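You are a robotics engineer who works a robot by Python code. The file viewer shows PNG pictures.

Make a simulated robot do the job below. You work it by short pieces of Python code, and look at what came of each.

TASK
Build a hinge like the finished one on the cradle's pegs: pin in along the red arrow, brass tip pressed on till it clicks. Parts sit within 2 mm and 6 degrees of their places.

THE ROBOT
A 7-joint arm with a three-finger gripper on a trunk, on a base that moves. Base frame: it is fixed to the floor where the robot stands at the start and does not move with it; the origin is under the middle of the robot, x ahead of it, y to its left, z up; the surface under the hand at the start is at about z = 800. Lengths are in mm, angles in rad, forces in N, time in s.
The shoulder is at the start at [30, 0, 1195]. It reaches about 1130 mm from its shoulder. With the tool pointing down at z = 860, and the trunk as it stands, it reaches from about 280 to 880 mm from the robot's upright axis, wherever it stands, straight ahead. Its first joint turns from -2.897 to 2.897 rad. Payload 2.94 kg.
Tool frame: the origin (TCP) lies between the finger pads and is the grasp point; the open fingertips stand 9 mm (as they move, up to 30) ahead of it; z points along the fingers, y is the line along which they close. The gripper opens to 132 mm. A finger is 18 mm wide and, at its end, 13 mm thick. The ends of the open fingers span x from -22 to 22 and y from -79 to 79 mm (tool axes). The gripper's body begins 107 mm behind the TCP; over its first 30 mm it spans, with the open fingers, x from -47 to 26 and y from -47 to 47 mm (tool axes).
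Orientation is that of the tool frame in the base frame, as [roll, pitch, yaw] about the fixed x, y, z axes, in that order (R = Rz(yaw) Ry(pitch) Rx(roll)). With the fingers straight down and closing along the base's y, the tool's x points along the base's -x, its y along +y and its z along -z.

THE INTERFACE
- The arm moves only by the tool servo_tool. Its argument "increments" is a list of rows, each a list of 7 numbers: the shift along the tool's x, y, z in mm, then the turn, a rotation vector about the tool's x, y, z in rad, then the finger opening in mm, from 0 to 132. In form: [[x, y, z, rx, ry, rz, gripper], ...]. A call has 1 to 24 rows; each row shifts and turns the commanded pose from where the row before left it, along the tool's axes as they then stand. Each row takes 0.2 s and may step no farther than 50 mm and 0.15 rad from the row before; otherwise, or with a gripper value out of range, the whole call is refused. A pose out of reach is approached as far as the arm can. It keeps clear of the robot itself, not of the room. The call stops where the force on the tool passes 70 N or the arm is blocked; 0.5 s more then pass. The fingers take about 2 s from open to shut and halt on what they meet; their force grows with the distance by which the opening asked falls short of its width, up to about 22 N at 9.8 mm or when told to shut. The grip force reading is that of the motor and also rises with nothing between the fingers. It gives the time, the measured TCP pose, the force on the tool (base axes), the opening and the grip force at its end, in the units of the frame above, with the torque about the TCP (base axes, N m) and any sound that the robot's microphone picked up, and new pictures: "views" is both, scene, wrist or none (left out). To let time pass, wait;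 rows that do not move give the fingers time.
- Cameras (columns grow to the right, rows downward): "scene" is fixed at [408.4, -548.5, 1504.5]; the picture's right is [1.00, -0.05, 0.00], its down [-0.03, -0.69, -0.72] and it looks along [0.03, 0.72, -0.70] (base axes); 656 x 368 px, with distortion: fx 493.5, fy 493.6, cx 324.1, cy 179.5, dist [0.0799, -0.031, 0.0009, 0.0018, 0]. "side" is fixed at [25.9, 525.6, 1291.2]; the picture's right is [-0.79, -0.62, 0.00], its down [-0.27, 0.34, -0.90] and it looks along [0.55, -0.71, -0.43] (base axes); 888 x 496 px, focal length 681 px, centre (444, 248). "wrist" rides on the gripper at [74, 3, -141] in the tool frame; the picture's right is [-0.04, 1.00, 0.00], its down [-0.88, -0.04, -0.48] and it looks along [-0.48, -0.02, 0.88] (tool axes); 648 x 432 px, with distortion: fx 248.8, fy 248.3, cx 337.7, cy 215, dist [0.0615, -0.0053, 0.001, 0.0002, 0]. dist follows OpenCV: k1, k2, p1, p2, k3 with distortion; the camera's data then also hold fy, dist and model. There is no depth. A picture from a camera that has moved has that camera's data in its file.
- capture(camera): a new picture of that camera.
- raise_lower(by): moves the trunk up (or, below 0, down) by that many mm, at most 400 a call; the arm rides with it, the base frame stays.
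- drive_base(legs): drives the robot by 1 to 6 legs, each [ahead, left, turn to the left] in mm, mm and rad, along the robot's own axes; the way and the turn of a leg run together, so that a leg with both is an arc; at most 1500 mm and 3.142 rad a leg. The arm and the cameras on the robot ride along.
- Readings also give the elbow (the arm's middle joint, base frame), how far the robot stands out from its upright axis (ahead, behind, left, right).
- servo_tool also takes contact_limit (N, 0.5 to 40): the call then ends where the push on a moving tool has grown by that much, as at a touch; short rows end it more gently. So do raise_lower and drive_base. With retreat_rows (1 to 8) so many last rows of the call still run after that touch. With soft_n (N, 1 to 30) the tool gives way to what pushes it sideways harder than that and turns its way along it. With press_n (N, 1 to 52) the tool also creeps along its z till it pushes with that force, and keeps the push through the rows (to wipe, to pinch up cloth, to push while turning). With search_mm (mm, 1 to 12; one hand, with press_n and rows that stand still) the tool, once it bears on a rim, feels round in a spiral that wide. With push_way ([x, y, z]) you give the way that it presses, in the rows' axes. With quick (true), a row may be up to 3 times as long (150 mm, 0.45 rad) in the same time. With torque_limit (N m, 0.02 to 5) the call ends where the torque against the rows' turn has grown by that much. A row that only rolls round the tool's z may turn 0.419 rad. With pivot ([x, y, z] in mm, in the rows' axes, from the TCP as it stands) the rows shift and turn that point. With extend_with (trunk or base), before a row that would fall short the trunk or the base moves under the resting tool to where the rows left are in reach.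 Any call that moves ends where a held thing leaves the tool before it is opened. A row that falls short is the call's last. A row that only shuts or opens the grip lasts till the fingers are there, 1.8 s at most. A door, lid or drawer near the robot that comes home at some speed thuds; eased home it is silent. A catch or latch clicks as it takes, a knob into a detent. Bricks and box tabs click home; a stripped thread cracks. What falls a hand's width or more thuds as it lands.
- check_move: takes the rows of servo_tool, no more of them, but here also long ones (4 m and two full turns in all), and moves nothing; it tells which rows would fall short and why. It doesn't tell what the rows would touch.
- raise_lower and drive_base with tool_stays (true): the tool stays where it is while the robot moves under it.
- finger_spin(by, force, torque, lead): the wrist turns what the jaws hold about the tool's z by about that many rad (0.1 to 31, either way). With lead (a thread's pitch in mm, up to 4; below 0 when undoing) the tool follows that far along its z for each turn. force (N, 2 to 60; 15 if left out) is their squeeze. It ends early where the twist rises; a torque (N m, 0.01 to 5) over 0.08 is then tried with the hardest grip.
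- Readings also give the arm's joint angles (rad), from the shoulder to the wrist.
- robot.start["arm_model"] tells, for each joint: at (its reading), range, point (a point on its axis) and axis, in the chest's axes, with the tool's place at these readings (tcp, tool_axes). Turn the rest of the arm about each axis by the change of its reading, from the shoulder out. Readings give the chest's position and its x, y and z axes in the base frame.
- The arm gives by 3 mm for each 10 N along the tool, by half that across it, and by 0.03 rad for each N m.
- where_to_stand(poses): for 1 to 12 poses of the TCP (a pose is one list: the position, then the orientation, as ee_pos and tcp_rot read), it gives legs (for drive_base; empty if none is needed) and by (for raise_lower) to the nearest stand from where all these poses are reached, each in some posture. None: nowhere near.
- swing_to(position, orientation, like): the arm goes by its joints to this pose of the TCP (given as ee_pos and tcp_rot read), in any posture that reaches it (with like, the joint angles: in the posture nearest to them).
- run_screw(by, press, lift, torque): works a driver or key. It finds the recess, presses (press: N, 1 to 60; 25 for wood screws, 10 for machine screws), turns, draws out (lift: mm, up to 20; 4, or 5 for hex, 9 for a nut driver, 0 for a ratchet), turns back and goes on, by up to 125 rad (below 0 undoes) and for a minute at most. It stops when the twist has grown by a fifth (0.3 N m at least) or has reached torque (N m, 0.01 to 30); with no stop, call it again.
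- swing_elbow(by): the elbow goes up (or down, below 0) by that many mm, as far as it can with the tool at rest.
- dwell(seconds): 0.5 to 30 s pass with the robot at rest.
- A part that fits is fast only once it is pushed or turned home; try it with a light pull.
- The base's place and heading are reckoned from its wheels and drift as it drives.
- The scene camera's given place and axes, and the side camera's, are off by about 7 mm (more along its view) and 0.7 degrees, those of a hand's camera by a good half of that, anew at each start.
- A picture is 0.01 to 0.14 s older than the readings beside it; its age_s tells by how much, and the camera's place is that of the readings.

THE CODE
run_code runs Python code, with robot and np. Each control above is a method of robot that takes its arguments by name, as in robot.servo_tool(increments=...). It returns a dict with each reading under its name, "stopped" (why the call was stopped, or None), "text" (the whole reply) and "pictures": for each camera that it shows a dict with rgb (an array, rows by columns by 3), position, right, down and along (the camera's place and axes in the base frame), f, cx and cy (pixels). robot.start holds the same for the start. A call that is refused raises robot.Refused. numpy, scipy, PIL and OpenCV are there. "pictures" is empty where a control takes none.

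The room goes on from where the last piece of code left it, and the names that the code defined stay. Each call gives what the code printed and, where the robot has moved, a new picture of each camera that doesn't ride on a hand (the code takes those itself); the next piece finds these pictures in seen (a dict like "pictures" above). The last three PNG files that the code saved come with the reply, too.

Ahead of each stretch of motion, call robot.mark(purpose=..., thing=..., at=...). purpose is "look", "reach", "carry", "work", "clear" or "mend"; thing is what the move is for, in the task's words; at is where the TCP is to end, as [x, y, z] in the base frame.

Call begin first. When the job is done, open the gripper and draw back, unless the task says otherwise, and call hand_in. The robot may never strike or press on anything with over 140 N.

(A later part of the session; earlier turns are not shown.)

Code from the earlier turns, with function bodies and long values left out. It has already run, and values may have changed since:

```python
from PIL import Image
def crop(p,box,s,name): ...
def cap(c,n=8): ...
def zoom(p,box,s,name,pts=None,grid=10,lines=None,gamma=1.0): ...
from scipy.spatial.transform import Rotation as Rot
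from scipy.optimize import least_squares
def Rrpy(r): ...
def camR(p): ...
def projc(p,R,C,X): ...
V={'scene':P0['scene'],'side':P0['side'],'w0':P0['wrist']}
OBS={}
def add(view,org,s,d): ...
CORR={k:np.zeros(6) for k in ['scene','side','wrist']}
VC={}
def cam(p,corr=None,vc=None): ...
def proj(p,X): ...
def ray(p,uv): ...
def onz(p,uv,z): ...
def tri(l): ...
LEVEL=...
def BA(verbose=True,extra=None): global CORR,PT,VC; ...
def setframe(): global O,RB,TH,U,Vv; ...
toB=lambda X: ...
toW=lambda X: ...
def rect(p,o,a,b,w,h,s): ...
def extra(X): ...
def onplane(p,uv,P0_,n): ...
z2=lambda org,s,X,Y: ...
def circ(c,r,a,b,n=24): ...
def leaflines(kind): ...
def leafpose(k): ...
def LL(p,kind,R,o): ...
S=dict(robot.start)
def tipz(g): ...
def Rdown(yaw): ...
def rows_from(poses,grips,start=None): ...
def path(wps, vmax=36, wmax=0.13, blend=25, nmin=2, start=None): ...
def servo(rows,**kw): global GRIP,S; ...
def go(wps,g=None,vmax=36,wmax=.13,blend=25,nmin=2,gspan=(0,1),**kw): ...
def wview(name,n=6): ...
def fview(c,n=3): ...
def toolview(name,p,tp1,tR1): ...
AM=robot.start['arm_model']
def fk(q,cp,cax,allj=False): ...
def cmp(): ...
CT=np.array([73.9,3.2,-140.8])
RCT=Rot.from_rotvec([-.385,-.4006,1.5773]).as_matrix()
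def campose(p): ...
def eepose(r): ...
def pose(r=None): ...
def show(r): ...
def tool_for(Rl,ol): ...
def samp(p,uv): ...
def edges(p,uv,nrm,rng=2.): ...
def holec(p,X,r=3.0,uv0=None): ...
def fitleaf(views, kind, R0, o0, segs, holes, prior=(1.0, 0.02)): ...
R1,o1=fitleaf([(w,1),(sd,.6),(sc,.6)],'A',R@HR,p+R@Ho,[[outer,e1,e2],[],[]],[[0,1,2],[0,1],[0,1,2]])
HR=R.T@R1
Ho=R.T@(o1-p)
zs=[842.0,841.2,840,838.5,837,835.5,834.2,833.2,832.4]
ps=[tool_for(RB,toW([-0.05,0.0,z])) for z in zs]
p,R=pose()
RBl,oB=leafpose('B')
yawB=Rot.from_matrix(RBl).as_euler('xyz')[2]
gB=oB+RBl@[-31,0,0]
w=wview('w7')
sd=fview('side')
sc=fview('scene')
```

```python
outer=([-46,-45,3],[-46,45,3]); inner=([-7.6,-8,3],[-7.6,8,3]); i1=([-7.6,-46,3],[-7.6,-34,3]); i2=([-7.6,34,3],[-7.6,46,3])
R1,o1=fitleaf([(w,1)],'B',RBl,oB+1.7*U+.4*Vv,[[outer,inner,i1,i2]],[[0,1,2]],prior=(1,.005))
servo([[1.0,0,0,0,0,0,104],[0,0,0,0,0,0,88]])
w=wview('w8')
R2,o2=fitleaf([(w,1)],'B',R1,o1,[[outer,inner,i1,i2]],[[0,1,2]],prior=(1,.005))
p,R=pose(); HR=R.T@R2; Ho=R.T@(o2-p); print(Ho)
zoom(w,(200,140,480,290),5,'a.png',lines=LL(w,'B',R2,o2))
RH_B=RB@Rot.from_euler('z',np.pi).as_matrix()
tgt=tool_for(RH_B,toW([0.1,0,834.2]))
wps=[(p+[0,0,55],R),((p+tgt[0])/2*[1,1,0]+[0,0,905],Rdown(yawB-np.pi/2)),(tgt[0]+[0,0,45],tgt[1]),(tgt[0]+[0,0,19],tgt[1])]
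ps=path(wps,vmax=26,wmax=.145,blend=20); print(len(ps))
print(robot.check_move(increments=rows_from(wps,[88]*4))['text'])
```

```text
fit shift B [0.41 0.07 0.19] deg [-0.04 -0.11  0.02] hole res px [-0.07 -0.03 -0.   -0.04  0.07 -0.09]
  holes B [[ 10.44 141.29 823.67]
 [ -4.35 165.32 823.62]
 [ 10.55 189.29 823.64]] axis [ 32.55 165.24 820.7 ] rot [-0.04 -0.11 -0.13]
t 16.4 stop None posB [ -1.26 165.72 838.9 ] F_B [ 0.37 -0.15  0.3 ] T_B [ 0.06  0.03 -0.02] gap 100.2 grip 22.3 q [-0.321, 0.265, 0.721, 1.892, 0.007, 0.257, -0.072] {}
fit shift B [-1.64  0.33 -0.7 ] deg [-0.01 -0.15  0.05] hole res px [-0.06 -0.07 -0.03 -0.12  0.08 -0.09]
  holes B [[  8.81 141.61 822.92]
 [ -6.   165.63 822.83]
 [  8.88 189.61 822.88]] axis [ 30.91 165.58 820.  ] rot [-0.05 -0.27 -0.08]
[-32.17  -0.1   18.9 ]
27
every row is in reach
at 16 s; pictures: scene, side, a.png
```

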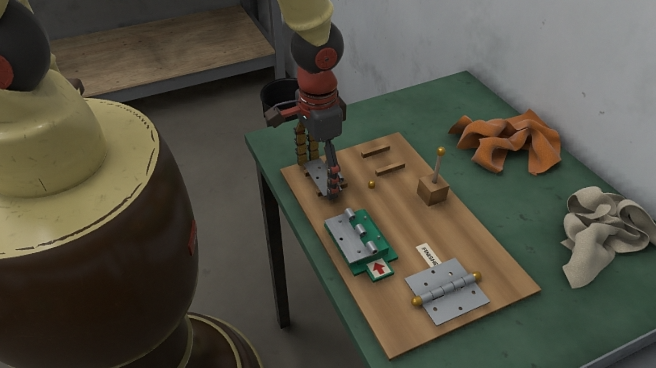

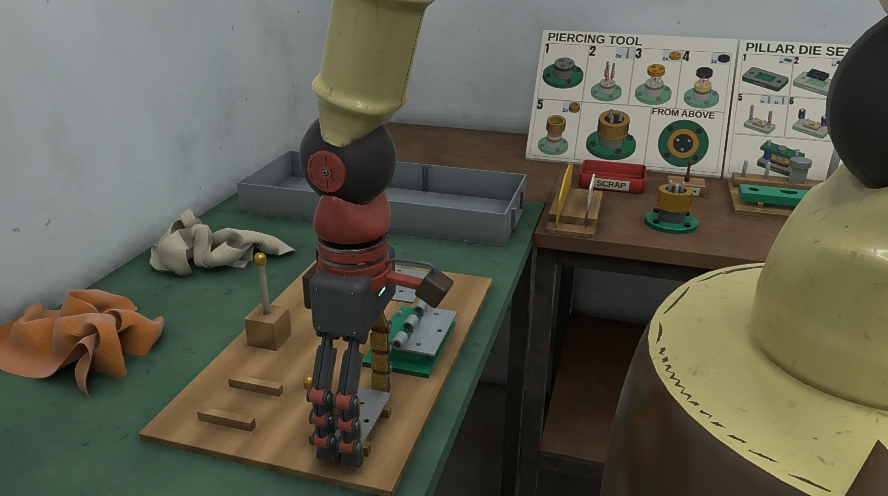

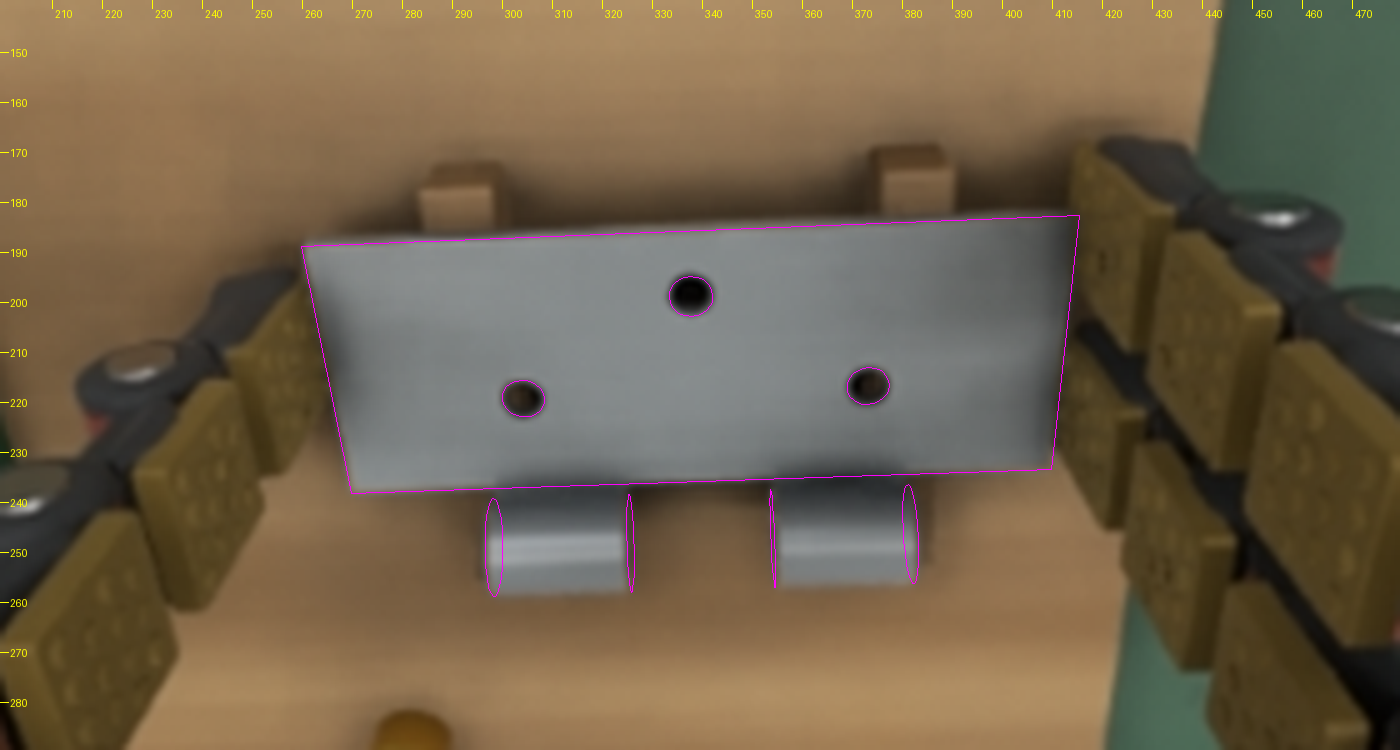

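```python
p,R=pose(); p=p+0.3*U
tgt=tool_for(RH_B,toW([0.1,0,834.2+18]))
wy=np.array([0,.075]+[.148]*20+[.107,0]); fy=np.cumsum(wy)/wy.sum()
rel=Rot.from_matrix(Rot.from_euler('z',np.pi).as_matrix()@tgt[1]@R.T).as_rotvec()
t=np.arange(1,25)/24; sm=lambda x:(lambda y:y*y*(3-2*y))(np.clip(x,0,1))
fxy=sm((t-.08)/.84); z=p[2]+(900-p[2])*sm((t+.02)/.3)+(tgt[0][2]-900)*sm((t-.76)/.24)
ps=[(np.r_[(p+(tgt[0]-p)*a)[:2],zz],Rot.from_euler('z',-np.pi*f).as_matrix()@Rot.from_rotvec(rel*f).as_matrix()@R) for a,zz,f in zip(fxy,z,fy)]
rows=rows_from(ps,[88]*24,(p,R)); print(np.linalg.norm(np.array(rows)[:,3:6],axis=1).max(),z)
robot.mark(purpose='carry',thing='two-knuckle hinge leaf',at=(tgt[0]-[0,0,18]).tolist())
servo(rows)
w=wview('w9'); sd=fview('side'); sc=fview('scene'); p,R=pose(); print(toB(tgt[0]))
oA2=toW([0.1,0,834.2])
zoom(w,(200,150,480,330),5,'a.png',lines=LL(w,'B',R@HR,p+R@Ho)+LL(w,'A',RB,oA2))
zoom(sd,(345,275,475,385),9,'b.png',lines=LL(sd,'B',R@HR,p+R@Ho))
zoom(w,(0,0,648,432),2.2,'c.png',grid=50)
```

```text
0.1479157698664776 [845.58 855.65 867.92 880.43 891.21 898.29 900.   900.   900.   900.   900.   900.   900.   900.   900.   900.   900.   900.   898.63 893.59 886.52 879.24
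 873.55 871.25]
t 21.5 stop None posB [ 33.73   0.35 871.43] F_B [ 0.82 -0.12 -2.2 ] T_B [-0.07 -0.01 -0.03] gap 100.2 grip 22.0 q [0.017, 0.323, 0.632, 1.758, 0.014, 0.419, 2.719] {}
[ 32.19  -0.09 871.25]
at 22 s; pictures: scene, side, a.png, b.png, c.png
```

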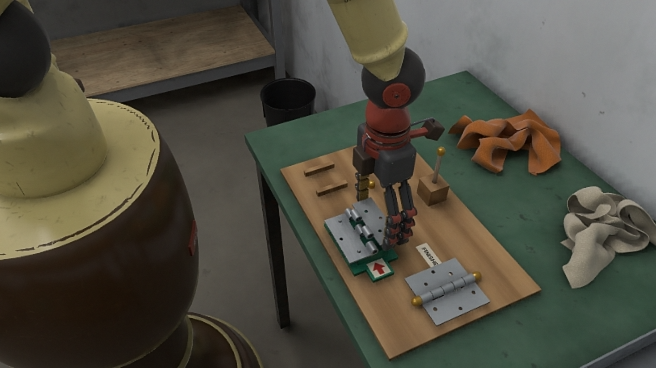

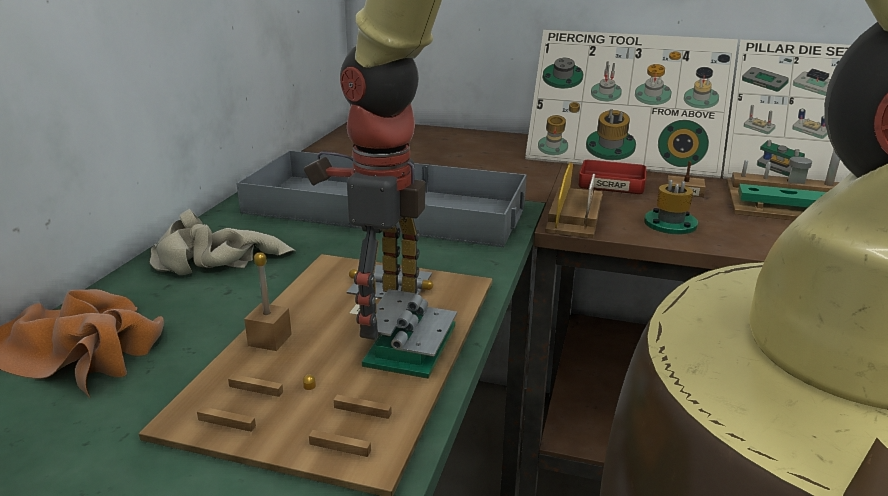

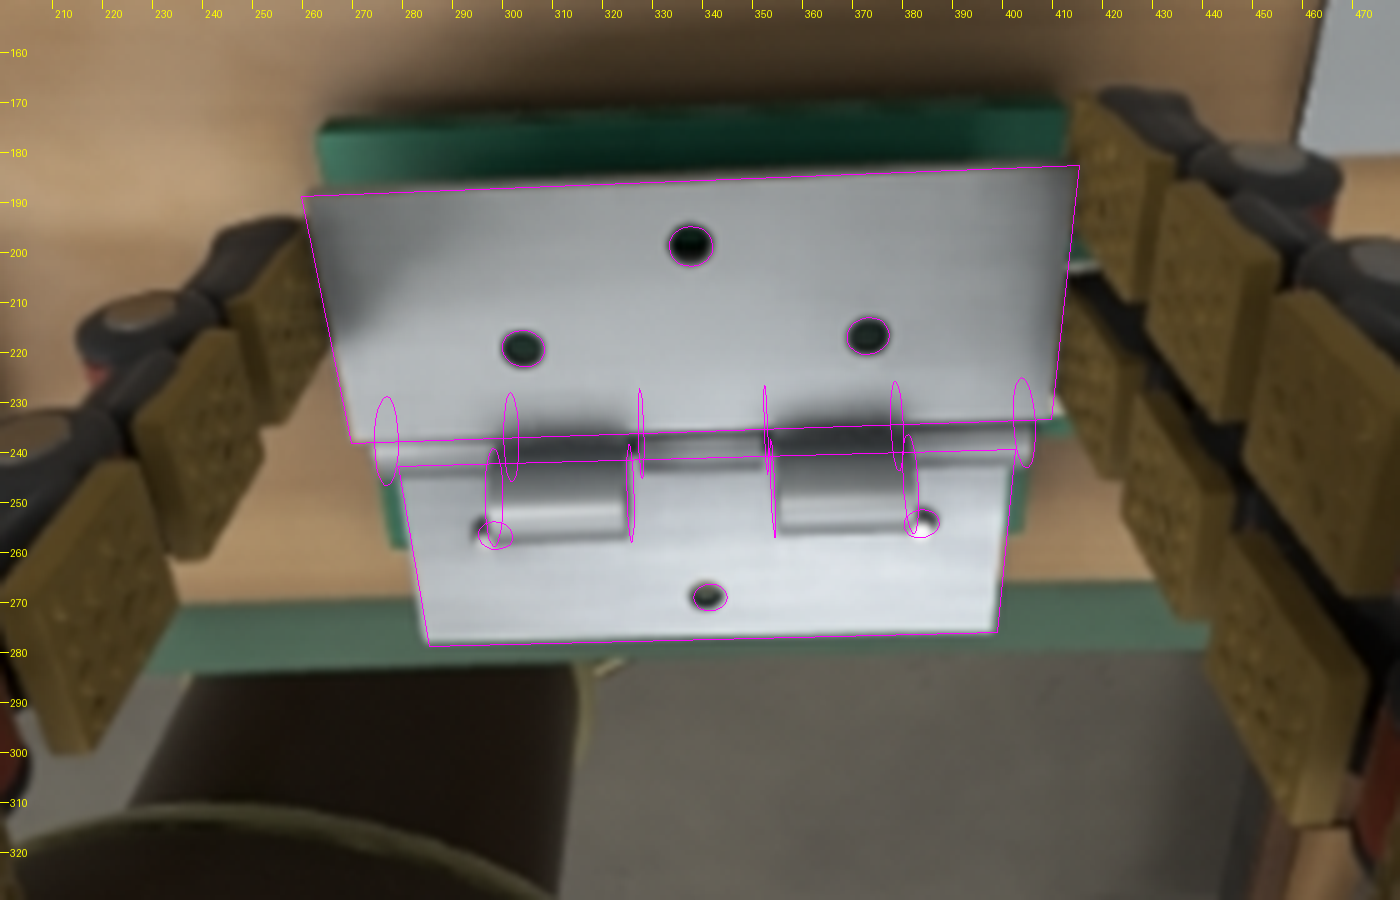

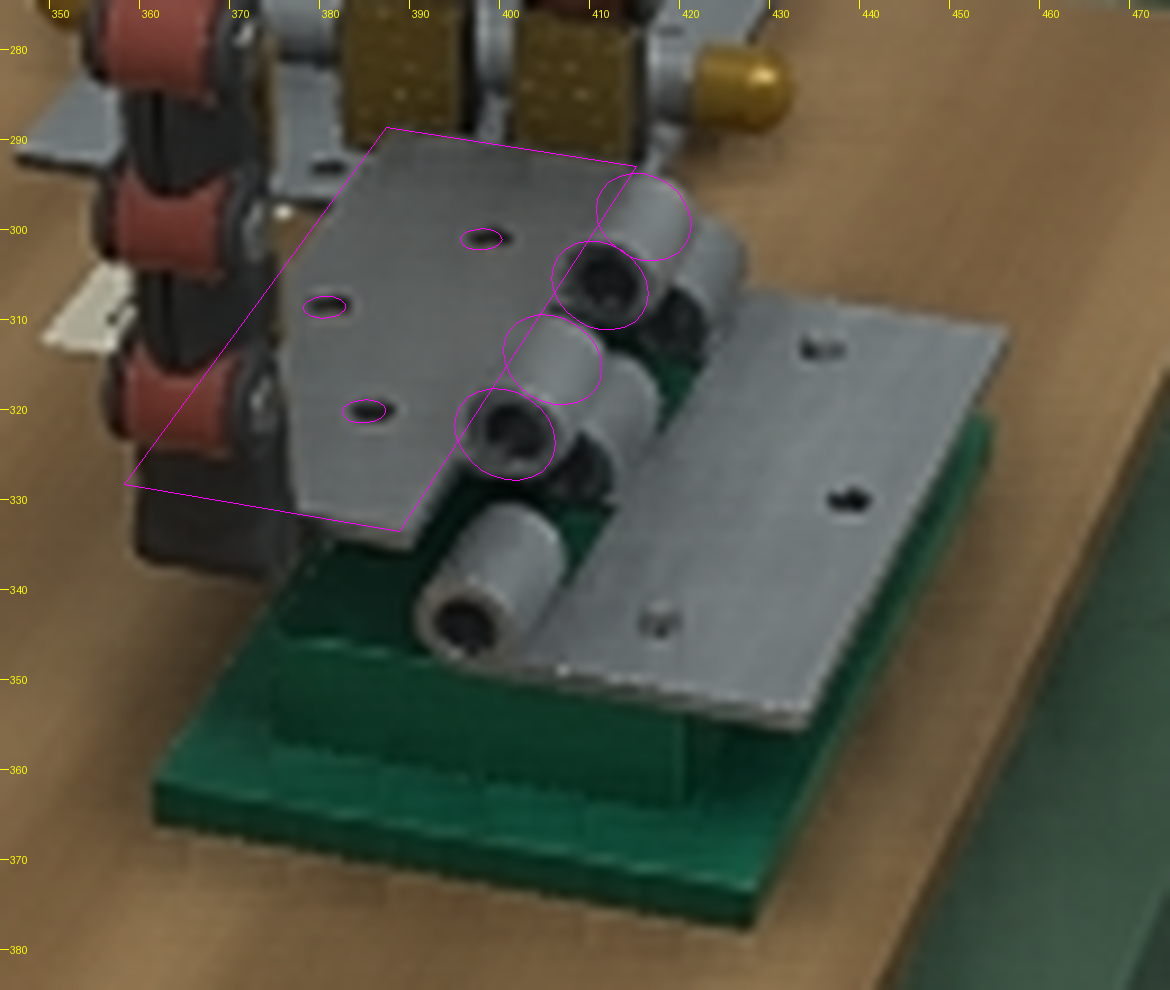

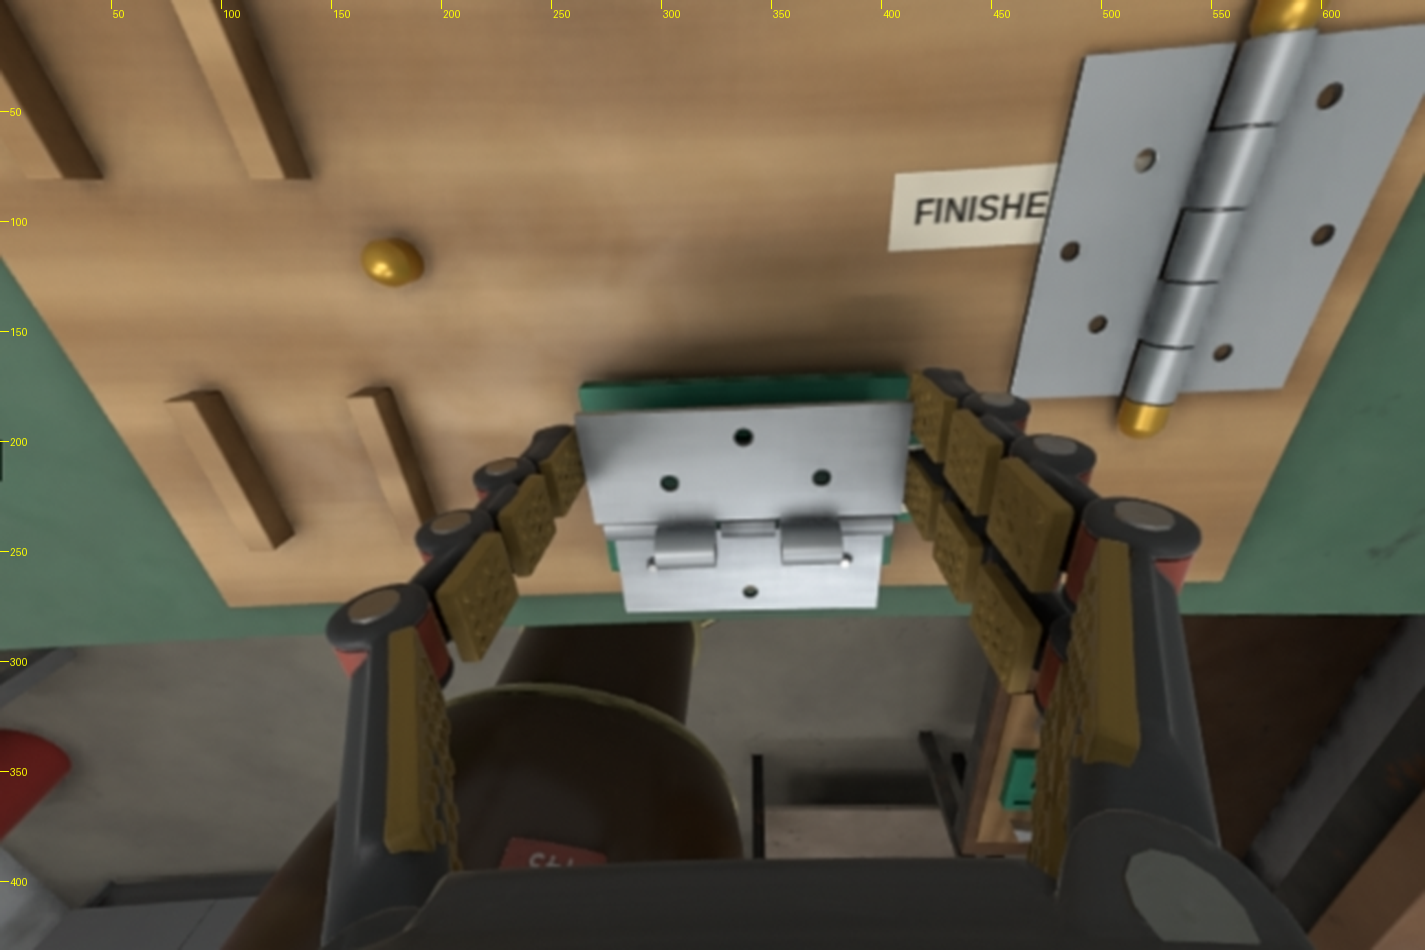

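```python
import inspect
for n in ['Fh1','Fh2','Fh3','Fh4','Fh5','Fh6']:
    c,r=holec(w,PT[n]); print(n,c-proj(w,PT[n])[0],round(r,2)); OBS[('w9',n)]=c
add('w9',(0,0),2.2,dict(b1=(1221,580),b2=(229,607),Fc4=(1283,387),Fc2=(1086,55)))
for i,n in enumerate(['Bh1','Bh2','Bh3']): OBS[('w7',n)]=holec(V['w7'],PT[n]+2*U+.4*Vv)[0]
def cam(p,corr=None,vc=None):
    c=(corr or CORR)[p['kind']]
    if vc is None: vc=p.get('vc')
    R=camR(p); C=np.array(p['position'],float)+R@c[:3]; R=R@Rot.from_rotvec(c[3:]).as_matrix()
    if vc is not None: C=C+vc[:3]; R=Rot.from_rotvec(vc[3:]).as_matrix()@R
    return R,C
VS=np.array([.6,.6,.6,.002,.002,.002])
def BA(verbose=True,extra=None):
    global CORR,PT,VC
    names=sorted({k for v,k in OBS if sum(1 for v2,k2 in OBS if k2==k)>1})
    X0=np.array([tri([(V[v],uv) for (v,k),uv in OBS.items() if k==n]) for n in names]); ix={n:i for i,n in enumerate(names)}
    vs=sorted({v for v,k in OBS}); wv=[v for v in vs if V[v]['kind']=='wrist']
    byv={v:([ix[k] for (v2,k) in OBS if v2==v and k in ix],np.array([uv for (v2,k),uv in OBS.items() if v2==v and k in ix])) for v in vs}
    def un(x):
        corr={'scene':x[:6],'side':x[6:12],'wrist':x[12:18]}; n=18+6*len(wv)
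        return corr,{v:x[18+6*i:24+6*i] for i,v in enumerate(wv)},x[n:].reshape(-1,3)
    def f(x):
        corr,vc,X=un(x); r=[]
        for v in vs:
            i,uv=byv[v]; r.append(((projc(V[v],*cam(V[v],corr,vc.get(v)),X[i])-uv)/(0.3 if v!='side1' else .7)).ravel())
        for k in corr:
            m=.55 if k=='wrist' else 1
            r.append(corr[k]/(m*np.array([4,4,7,.007,.007,.007])))
        for v in wv: r.append(vc[v]/VS)
        for L in LEVEL:
            z=X[[ix[n] for n in L if n in ix],2]; r.append((z-z.mean())/.3)
        C0=V['w0']['position']; Xn=(X-C0-vc['w0'][:3])@Rot.from_rotvec(vc['w0'][3:]).as_matrix()+C0
        if extra: r.append(extra({n:Xn[i] for n,i in ix.items()}))
        return np.concatenate(r)
    x0=np.r_[CORR['scene'],CORR['side'],CORR['wrist'],np.zeros(6*len(wv)),X0.ravel()]
    s=least_squares(f,x0,loss='soft_l1',f_scale=2,x_scale='jac')
    CORR,VC,X=un(s.x); PT={n:X[i] for n,i in ix.items()}
    for v in VC: V[v]['vc']=VC[v]
    if verbose:
        for k in CORR: print(k,CORR[k][:3],np.degrees(CORR[k][3:]))
        for v in vs:
            i,uv=byv[v]; e=proj(V[v],X[i])-uv; n=np.linalg.norm(e,axis=1)
            print(v,'rms %.2f'%np.sqrt((n**2).mean()),[(names[i[j]],round(n[j],1)) for j in range(len(n)) if n[j]>.9], (VC[v][:3]@RB,VC[v][3:]@RB*1000) if v in VC else '')
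BA(True,extra)
for n in ['b1','ct3','ct4','pA1','pA2','pB1','pB2','qA1','qA2','qB1','qB2']: print(n,toB(PT[n]))
def vpose(p):
    R=camR(p)@RCT.T; C=np.array(p['position'],float); vc=p.get('vc',np.zeros(6))
    R=Rot.from_rotvec(vc[3:]).as_matrix()@R; return C+vc[:3]-R@CT,R
p,R=vpose(w); print(toB(p),toB(p+R@Ho))
R3,o3=fitleaf([(w,1),(sd,.6),(sc,.6)],'B',R@HR,p+R@Ho,[[outer],[],[]],[[0,1,2],[0,1,2],[0,2]],prior=(.7,.01))
eA1=([-44,-50,3],[-14,-50,3]); eA2=([-44,50,3],[-14,50,3])
R4,o4=fitleaf([(w,1),(sd,.6),(sc,.6)],'A',RB,oA2,[[outer,eA1,eA2],[eA1],[eA2]],[[1],[1],[1]],prior=(.5,.006))
zoom(sc,(315,185,420,285),10,'a.png',lines=LL(sc,'B',R3,o3)+LL(sc,'A',R4,o4))
```

```text
Fh1 [-1.29 -0.7 ] 2.93
Fh2 [-1.49 -0.79] 2.9
Fh3 [-1.34 -0.89] 3.04
Fh4 [-1.03 -0.74] 2.89
Fh5 [-1.02 -0.84] 2.98
Fh6 [-1.4  -0.91] 3.0
scene [-0.14  5.94  0.66] [-0.84 -0.11  0.22]
side [ 4.87 -1.38 -0.36] [-0.21  0.1  -0.54]
wrist [-0.02 -2.53  6.54] [ 0.24 -0.1   0.02]
scene rms 0.27 [] 
side rms 0.27 [] 
side1 rms 0.54 [] 
w0 rms 0.25 [] (array([ 0.54,  0.23, -0.62]), array([ 0.62, -0.05, -0.72]))
w1 rms 0.20 [] (array([-0.05,  0.19,  0.13]), array([ 0.33,  0.97, -0.03]))
w2 rms 0.08 [] (array([ 0.16,  0.26, -0.05]), array([ 0.45, -0.34,  0.34]))
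w4 rms 0.42 [('Fc4', np.float64(0.9))] (array([0.5 , 0.31, 0.8 ]), array([ 0.1 , -1.66,  0.23]))
w7 rms 0.11 [] (array([-0.84, -0.37, -0.21]), array([-0.58,  1.4 , -0.24]))
w9 rms 0.22 [] (array([-0.37, -0.47,  0.07]), array([-0.52,  0.97, -0.41]))
b1 [ -59.15 -203.09  808.01]
ct3 [ 28.85  47.64 834.16]
ct4 [ 28.75 -46.82 834.36]
pA1 [-21.64 -35.38 838.25]
pA2 [-21.39  36.54 838.18]
pB1 [ 22.55 -23.52 838.15]
pB2 [ 22.63  24.43 838.17]
qA1 [-21.62 -35.56 840.72]
qA2 [-21.39  36.27 840.7 ]
qB1 [ 22.37 -23.58 840.7 ]
qB2 [ 22.6   24.4  840.78]
[ 33.22  -0.17 871.56] [  1.18  -0.17 852.44]
fit shift B [-0.05 -0.03 -0.19] deg [-0.02 -0.03 -0.02] hole res px [-0.23  0.   -0.04  0.01  0.27 -0.02 -0.05 -0.01  0.05  0.13 -0.01  0.04 -0.01  0.06  0.07  0.07]
  holes B [[ 23.09  23.88 855.35]
 [ 38.02  -0.07 855.34]
 [ 23.26 -24.12 855.26]] axis [  1.13  -0.2  852.24] rot [  -0.11    0.16 -179.79]
fit shift B [0.41 0.09 0.07] deg [-0.11  0.08 -0.2 ] hole res px [-0.02  0.02 -0.02  0.11 -0.01  0.13]
  holes B [[-21.66 -35.83 837.37]
 [-36.38   0.22 837.32]
 [-21.41  36.17 837.23]] axis [  0.51   0.09 834.27] rot [-0.11  0.08 -0.2 ]
at 22 s; pictures: a.png
```

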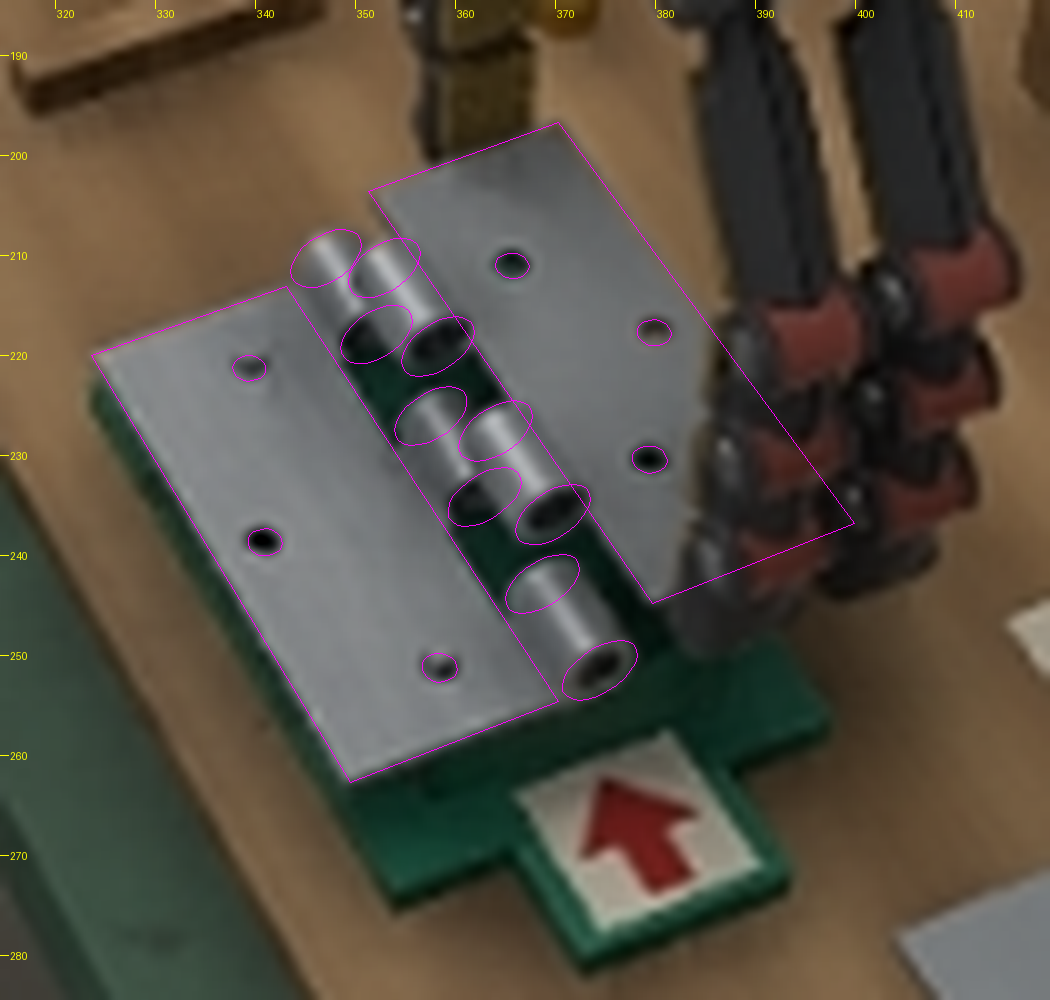

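```python
p,R=vpose(w); HR=R.T@R3; Ho=R.T@(o3-p)
RH=RB@Rot.from_euler('z',-.17,degrees=True).as_matrix(); RH_B=RH@Rot.from_euler('z',np.pi).as_matrix()
zs=[851.2,850,848.5,847,845,843,841.2,839.7,838,836.3,834.8,833.6,832.6,831.8]
ps=[tool_for(RH_B,toW([0.58,0.27,z])) for z in zs]
robot.mark(purpose='carry',thing='two-knuckle hinge leaf',at=ps[-3][0].tolist())
servo(rows_from(ps,[88]*len(ps),(p,R)),contact_limit=4.5)
w=wview('w10'); sd=fview('side'); sc=fview('scene'); p,R=pose()
print(toB(p+R@Ho))
zoom(w,(230,165,430,295),7,'b.png')
zoom(sd,(345,275,475,385),9,'a.png')
```

```text
t 24.6 stop stopped in row 13: the force on the tool changed by as much as was asked; the commanded pose now lies on the row's line, as far along as the tool got posB [ 33.26   0.74 854.08] F_B [ 1.51  1.33 -0.5 ] T_B [ 0.   -0.02  0.  ] gap 100.2 grip 22.3 q [0.017, 0.351, 0.648, 1.744, 0.012, 0.389, 2.726] {'stopped in row 13': "the force on the tool changed by as much as was asked; the commanded pose now lies on the row's line, as far along as the tool got"}
[  1.2    0.94 834.72]
at 25 s; pictures: scene, side, b.png, a.png
```

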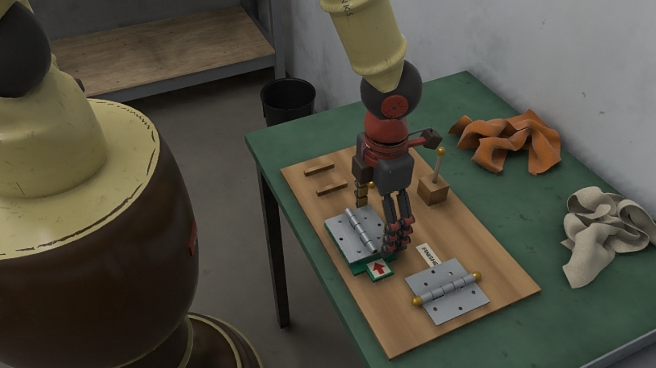

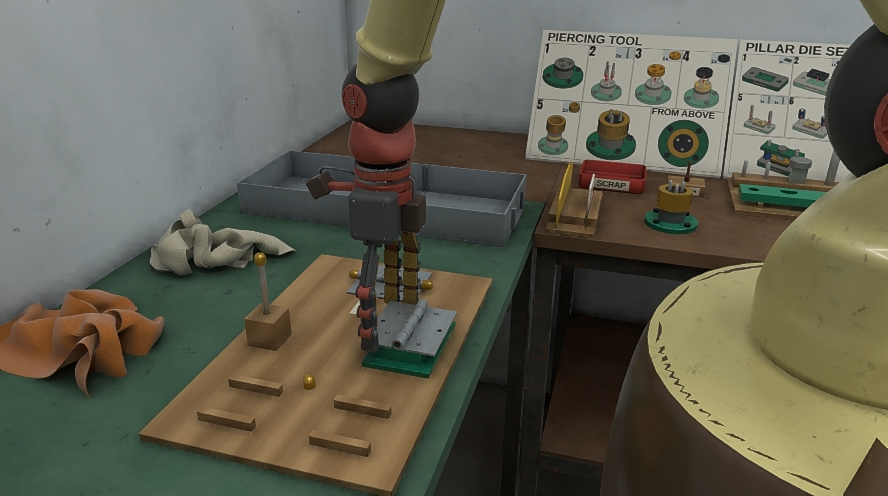

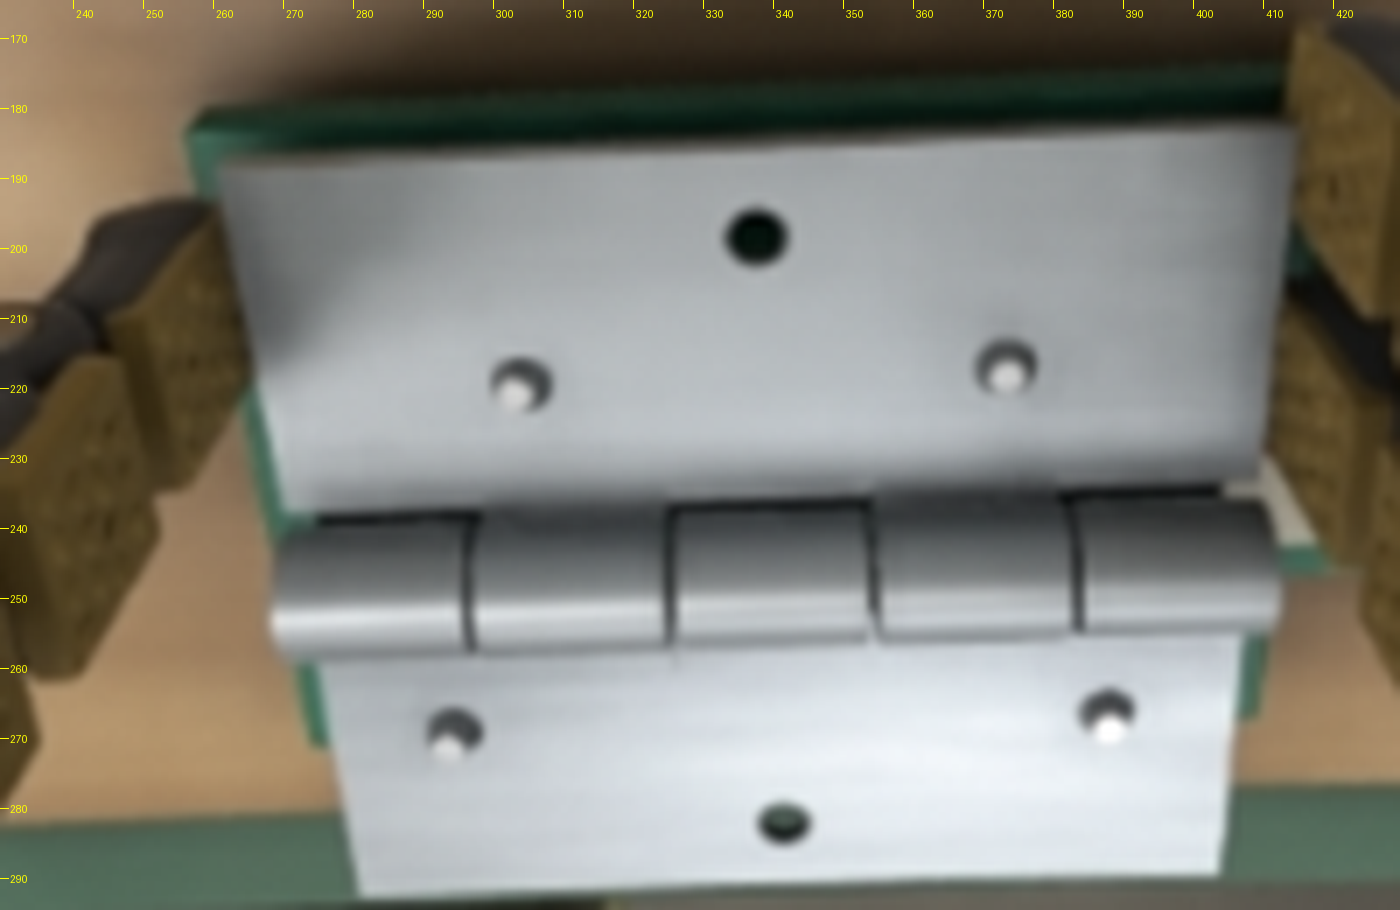

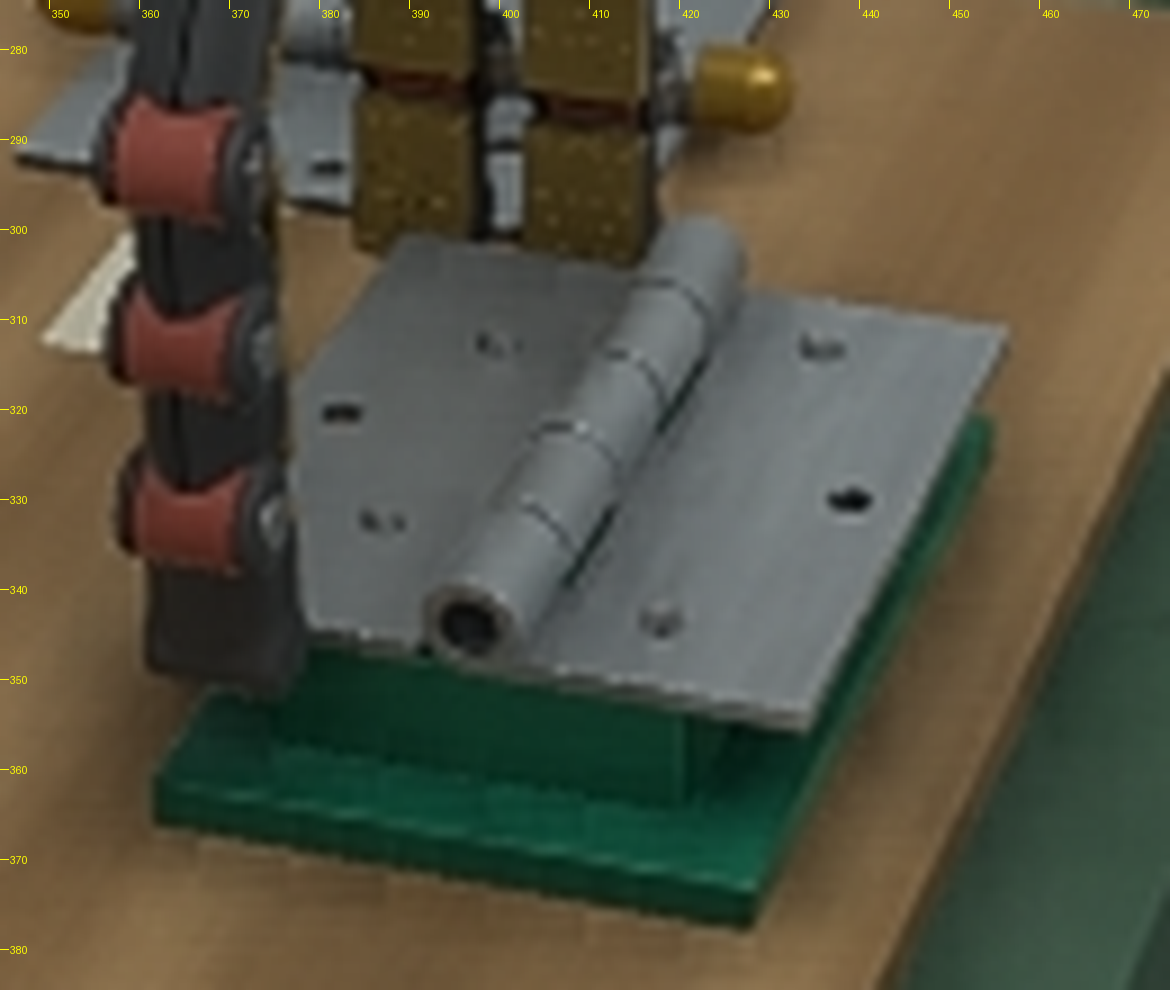

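```python
from scipy.spatial import ConvexHull
def perp(d):
    a=np.cross(d,[.3,.5,.81]); a/=np.linalg.norm(a); return a,np.cross(d,a)
def knobpts(o,d,r,l,hd=None):
    # o: centre of flat end, d: toward dome, l: cylinder length, hd: dome height
    hd=r if hd is None else hd; a,b=perp(d); P_=[circ(o,r,a,b,40),circ(o+l*d,r,a,b,40)]
    for t in np.linspace(.15,1.5,10): P_.append(circ(o+(l+hd*np.sin(t))*d,r*np.cos(t),a,b,40))
    return np.vstack(P_)
def sil(p,X):
    uv=proj(p,X); h=ConvexHull(uv).vertices; return uv[np.r_[h,h[0]]]
def brass(p):
    a=p['f32']; return (a[...,0]+a[...,1]-2.6*a[...,2])/(a.sum(2)+20)
def tile(views,X,half=16,s=10,name='a.png',lines=None,cols=4):
    ims=[]
    for i,p in enumerate(views):
        c=proj(p,X)[0].round().astype(int); ims.append(zoom(p,(c[0]-half,c[1]-half,c[0]+half,c[1]+half),s,'/tmp/t.bmp',lines=lines(p) if lines else None))
    W=ims[0].width; im=Image.new('RGB',(W*min(cols,len(ims)),W*((len(ims)-1)//cols+1)))
    for i,a in enumerate(ims): im.paste(a,(W*(i%cols),W*(i//cols)))
    im.save(name)
def fitsil(views,model,x0,sig,mask=None,rng=1.8):
    x=np.array(x0,float); ang=np.linspace(0,2*np.pi,36,endpoint=False); N=np.c_[np.cos(ang),np.sin(ang)]
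    for it in range(4):
        D=[]
        for p in views:
            uv=proj(p,model(x)); k=(uv@N.T).argmax(0); d,g=edges(p,uv[k],N,rng); ok=g>5
            D.append((p,N[ok],((uv[k]*N).sum(1)+d)[ok]))
        f=lambda y:np.concatenate([((proj(p,model(y))@n.T).max(0)-h)/.4 for p,n,h in D]+[(y-x0)/np.array(sig)])
        s=least_squares(f,x,loss='soft_l1',diff_step=None,x_scale=sig); x=s.x
    return x,np.sqrt(np.mean(s.fun**2))*.4
Z=np.array([0,0,1.])
vs=[V['w0'],V['w1'],V['w9'],V['side'],V['scene']]
mt=lambda x:knobpts(toW([x[0],x[1],x[2]]),Z,x[3],x[4],x[5])
xt,e=fitsil(vs,mt,[85.3,111.8,808.2,7.5,9.5,7.5],[2,2,.4,1,3,2]); print('tip',xt,e)
tile(vs,toW([xt[0],xt[1],816]),lines=lambda p:[sil(p,mt(xt))],cols=5,s=9)
vs2=[V['w0'],V['w1'],V['side'],V['scene']]
xh,e=fitsil(vs2,mt,[175.5,39.8,917.5,7.5,6,7.5],[2,2,3,1,3,2],rng=2.2); print('head',xh,e,toB(PT['phole']))
tile(vs2,toW([xh[0],xh[1],924]),half=20,s=8,name='b.png',lines=lambda p:[sil(p,mt(xh))])
zoom(V['w9'],(480,0,640,210),6,'c.png',lines=[sil(V['w9'],knobpts((PT['Fc1']+PT['Fc4'])/2+[0,0,4],-U,*xt[3:])),sil(V['w9'],knobpts((PT['Fc2']+PT['Fc3'])/2+[0,0,4],U,*xh[3:]))])
```

```text
tip [ 85.25 111.44 808.75   6.83   8.18   5.52] 0.48362840317951605
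head [175.47  39.57 917.53   5.77  11.43   1.77] 0.5234819396053315 [175.45  39.72 848.54]
at 25 s; pictures: a.png, b.png, c.png
```

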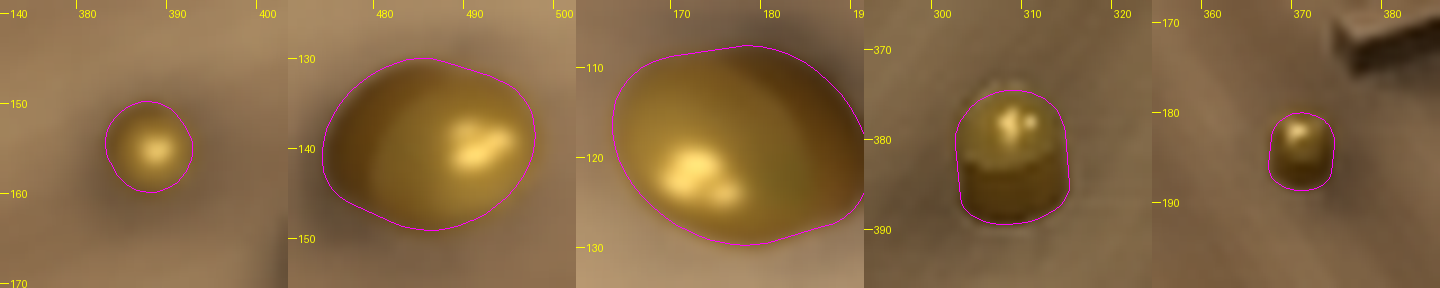

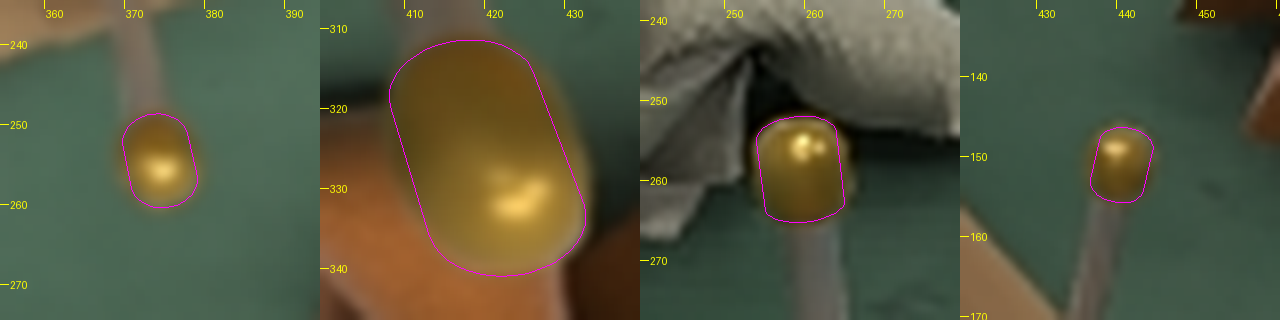

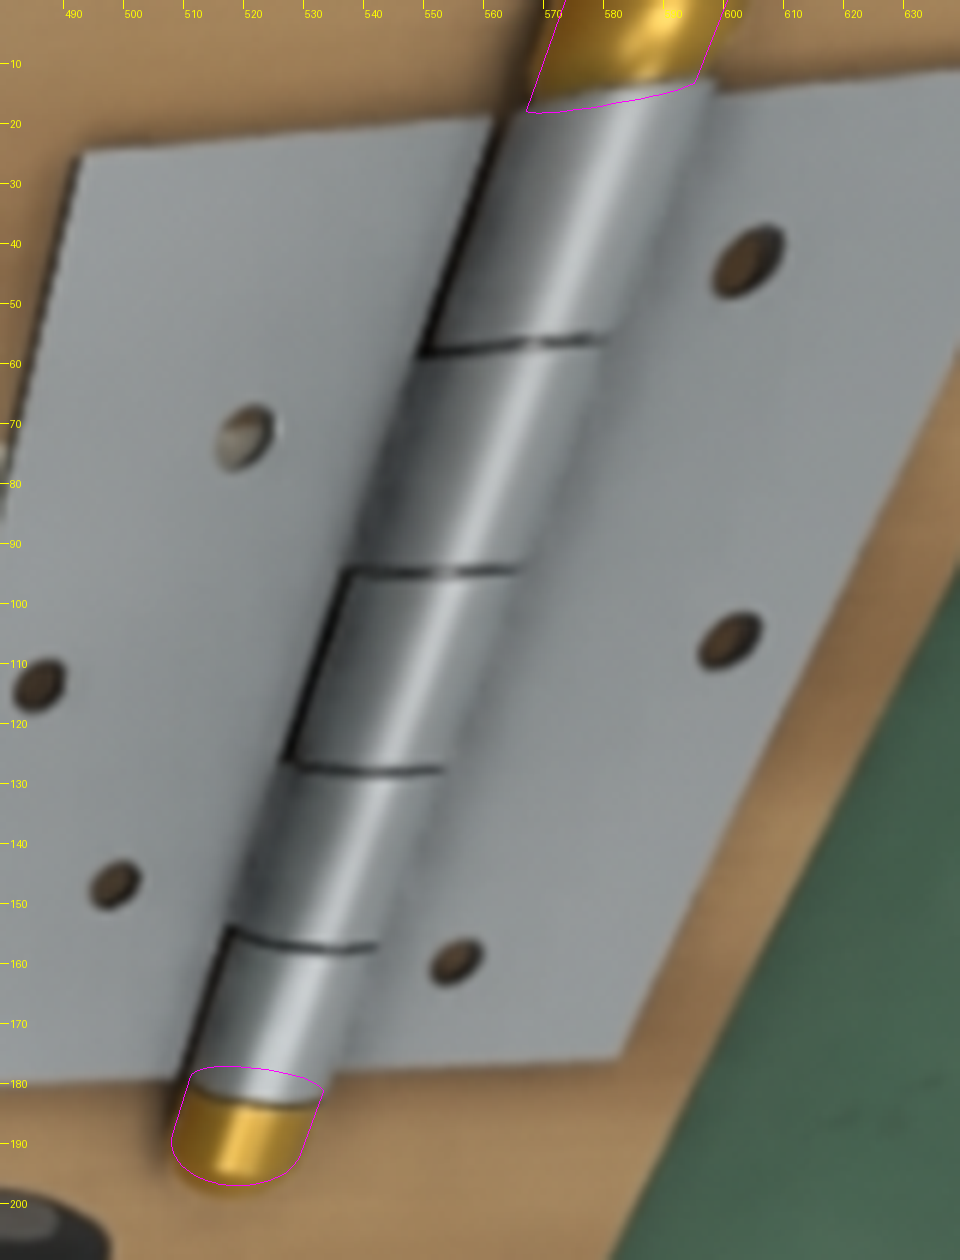

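```python
def Rlean(yaw,a):  # a>0: fingers swing toward the tool's +x (camera side rises)
    return Rdown(yaw)@Rot.from_euler('y',a).as_matrix()
rg=np.array(AM['range'])
def ik(p,R,q0):
    cp,ca=S['chest position'],S['chest axes']
    def f(q):
        a,A=fk(q,cp,ca); return np.r_[a-p,300*Rot.from_matrix(A.T@R).as_rotvec(),2*(q-q0),10*(q[2]-.6)]
    return least_squares(f,q0).x
def iktrace(wps,q0,start):
    q=np.array(q0,float); out=[]
    for wp in wps:
        Q=[q]
        for pp,RR in path([wp],start=start): q=ik(pp,RR,q); Q.append(q)
        start=wp; print(q,'maxstep',np.abs(np.diff(Q,axis=0)).max(0),'wrist B',toB(fk(q,S['chest position'],S['chest axes'],True)[2][5]))
    return q
d2r=np.pi/180; THH=Rot.from_matrix(RH).as_euler('xyz')[2]
Rg=Rlean(THH-np.pi/2,-58*d2r); Ri=Rlean(THH-np.pi/2,32*d2r)
print(Rg.T@RB,Ri.T@RB)
pg=toW([175.46,39.65,884])-Rg[:,2]*18
pi_=toW([.5,-135,841.3])-Ri[:,2]*18
Rt=Rlean(THH+np.pi/2,-15*d2r); Rp=Rlean(THH+np.pi/2,75*d2r); print(Rp.T@RB)
wps=[(pg+[0,0,60],Rg),(pg,Rg),(pi_,Ri),(toW([0,-80,860]),Rdown(THH-np.pi/2)),(toW([85,111,840]),Rt),(toW([0,85,848]),Rp)]
iktrace(wps,S['joint angles'],pose())
print(robot.check_move(increments=rows_from(wps,[40]*len(wps)))['text'])
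```

```text
[[ 0.    0.53 -0.85]
 [ 1.   -0.    0.  ]
 [-0.   -0.85 -0.53]] [[ 0.    0.85  0.53]
 [ 1.   -0.    0.  ]
 [ 0.    0.53 -0.85]]
[[-0.   -0.26  0.97]
 [-1.    0.    0.  ]
 [-0.   -0.97 -0.26]]
[-0.54  0.6   0.6   1.38 -1.13  1.18  2.54] maxstep [0.05 0.04 0.05 0.04 0.13 0.08 0.06] wrist B [ 176.16  282.25 1095.47]
[-0.54  0.71  0.6   1.34 -1.16  1.15  2.61] maxstep [0.   0.04 0.   0.02 0.01 0.01 0.02] wrist B [ 176.16  282.25 1035.47]
[0.46 0.67 0.6  1.26 0.41 1.09 0.45] maxstep [0.09 0.06 0.   0.08 0.27 0.14 0.33] wrist B [   0.01 -286.5  1083.88]
[ 0.18  0.39  0.6   1.73 -0.    0.42  1.  ] maxstep [0.06 0.07 0.   0.1  0.11 0.14 0.14] wrist B [  -0.03  -79.94 1128.01]
[-0.1   0.49  0.6   1.64  0.5   0.55 -2.3 ] maxstep [0.02 0.01 0.   0.02 0.06 0.02 0.17] wrist B [  84.85   41.52 1098.85]
[-0.74  0.85  0.6   1.66 -1.21  1.32 -0.03] maxstep [0.06 0.07 0.   0.04 0.34 0.11 0.37] wrist B [  0.82 343.85 917.43]
every row is in reach
at 25 s; pictures: scene, side
```

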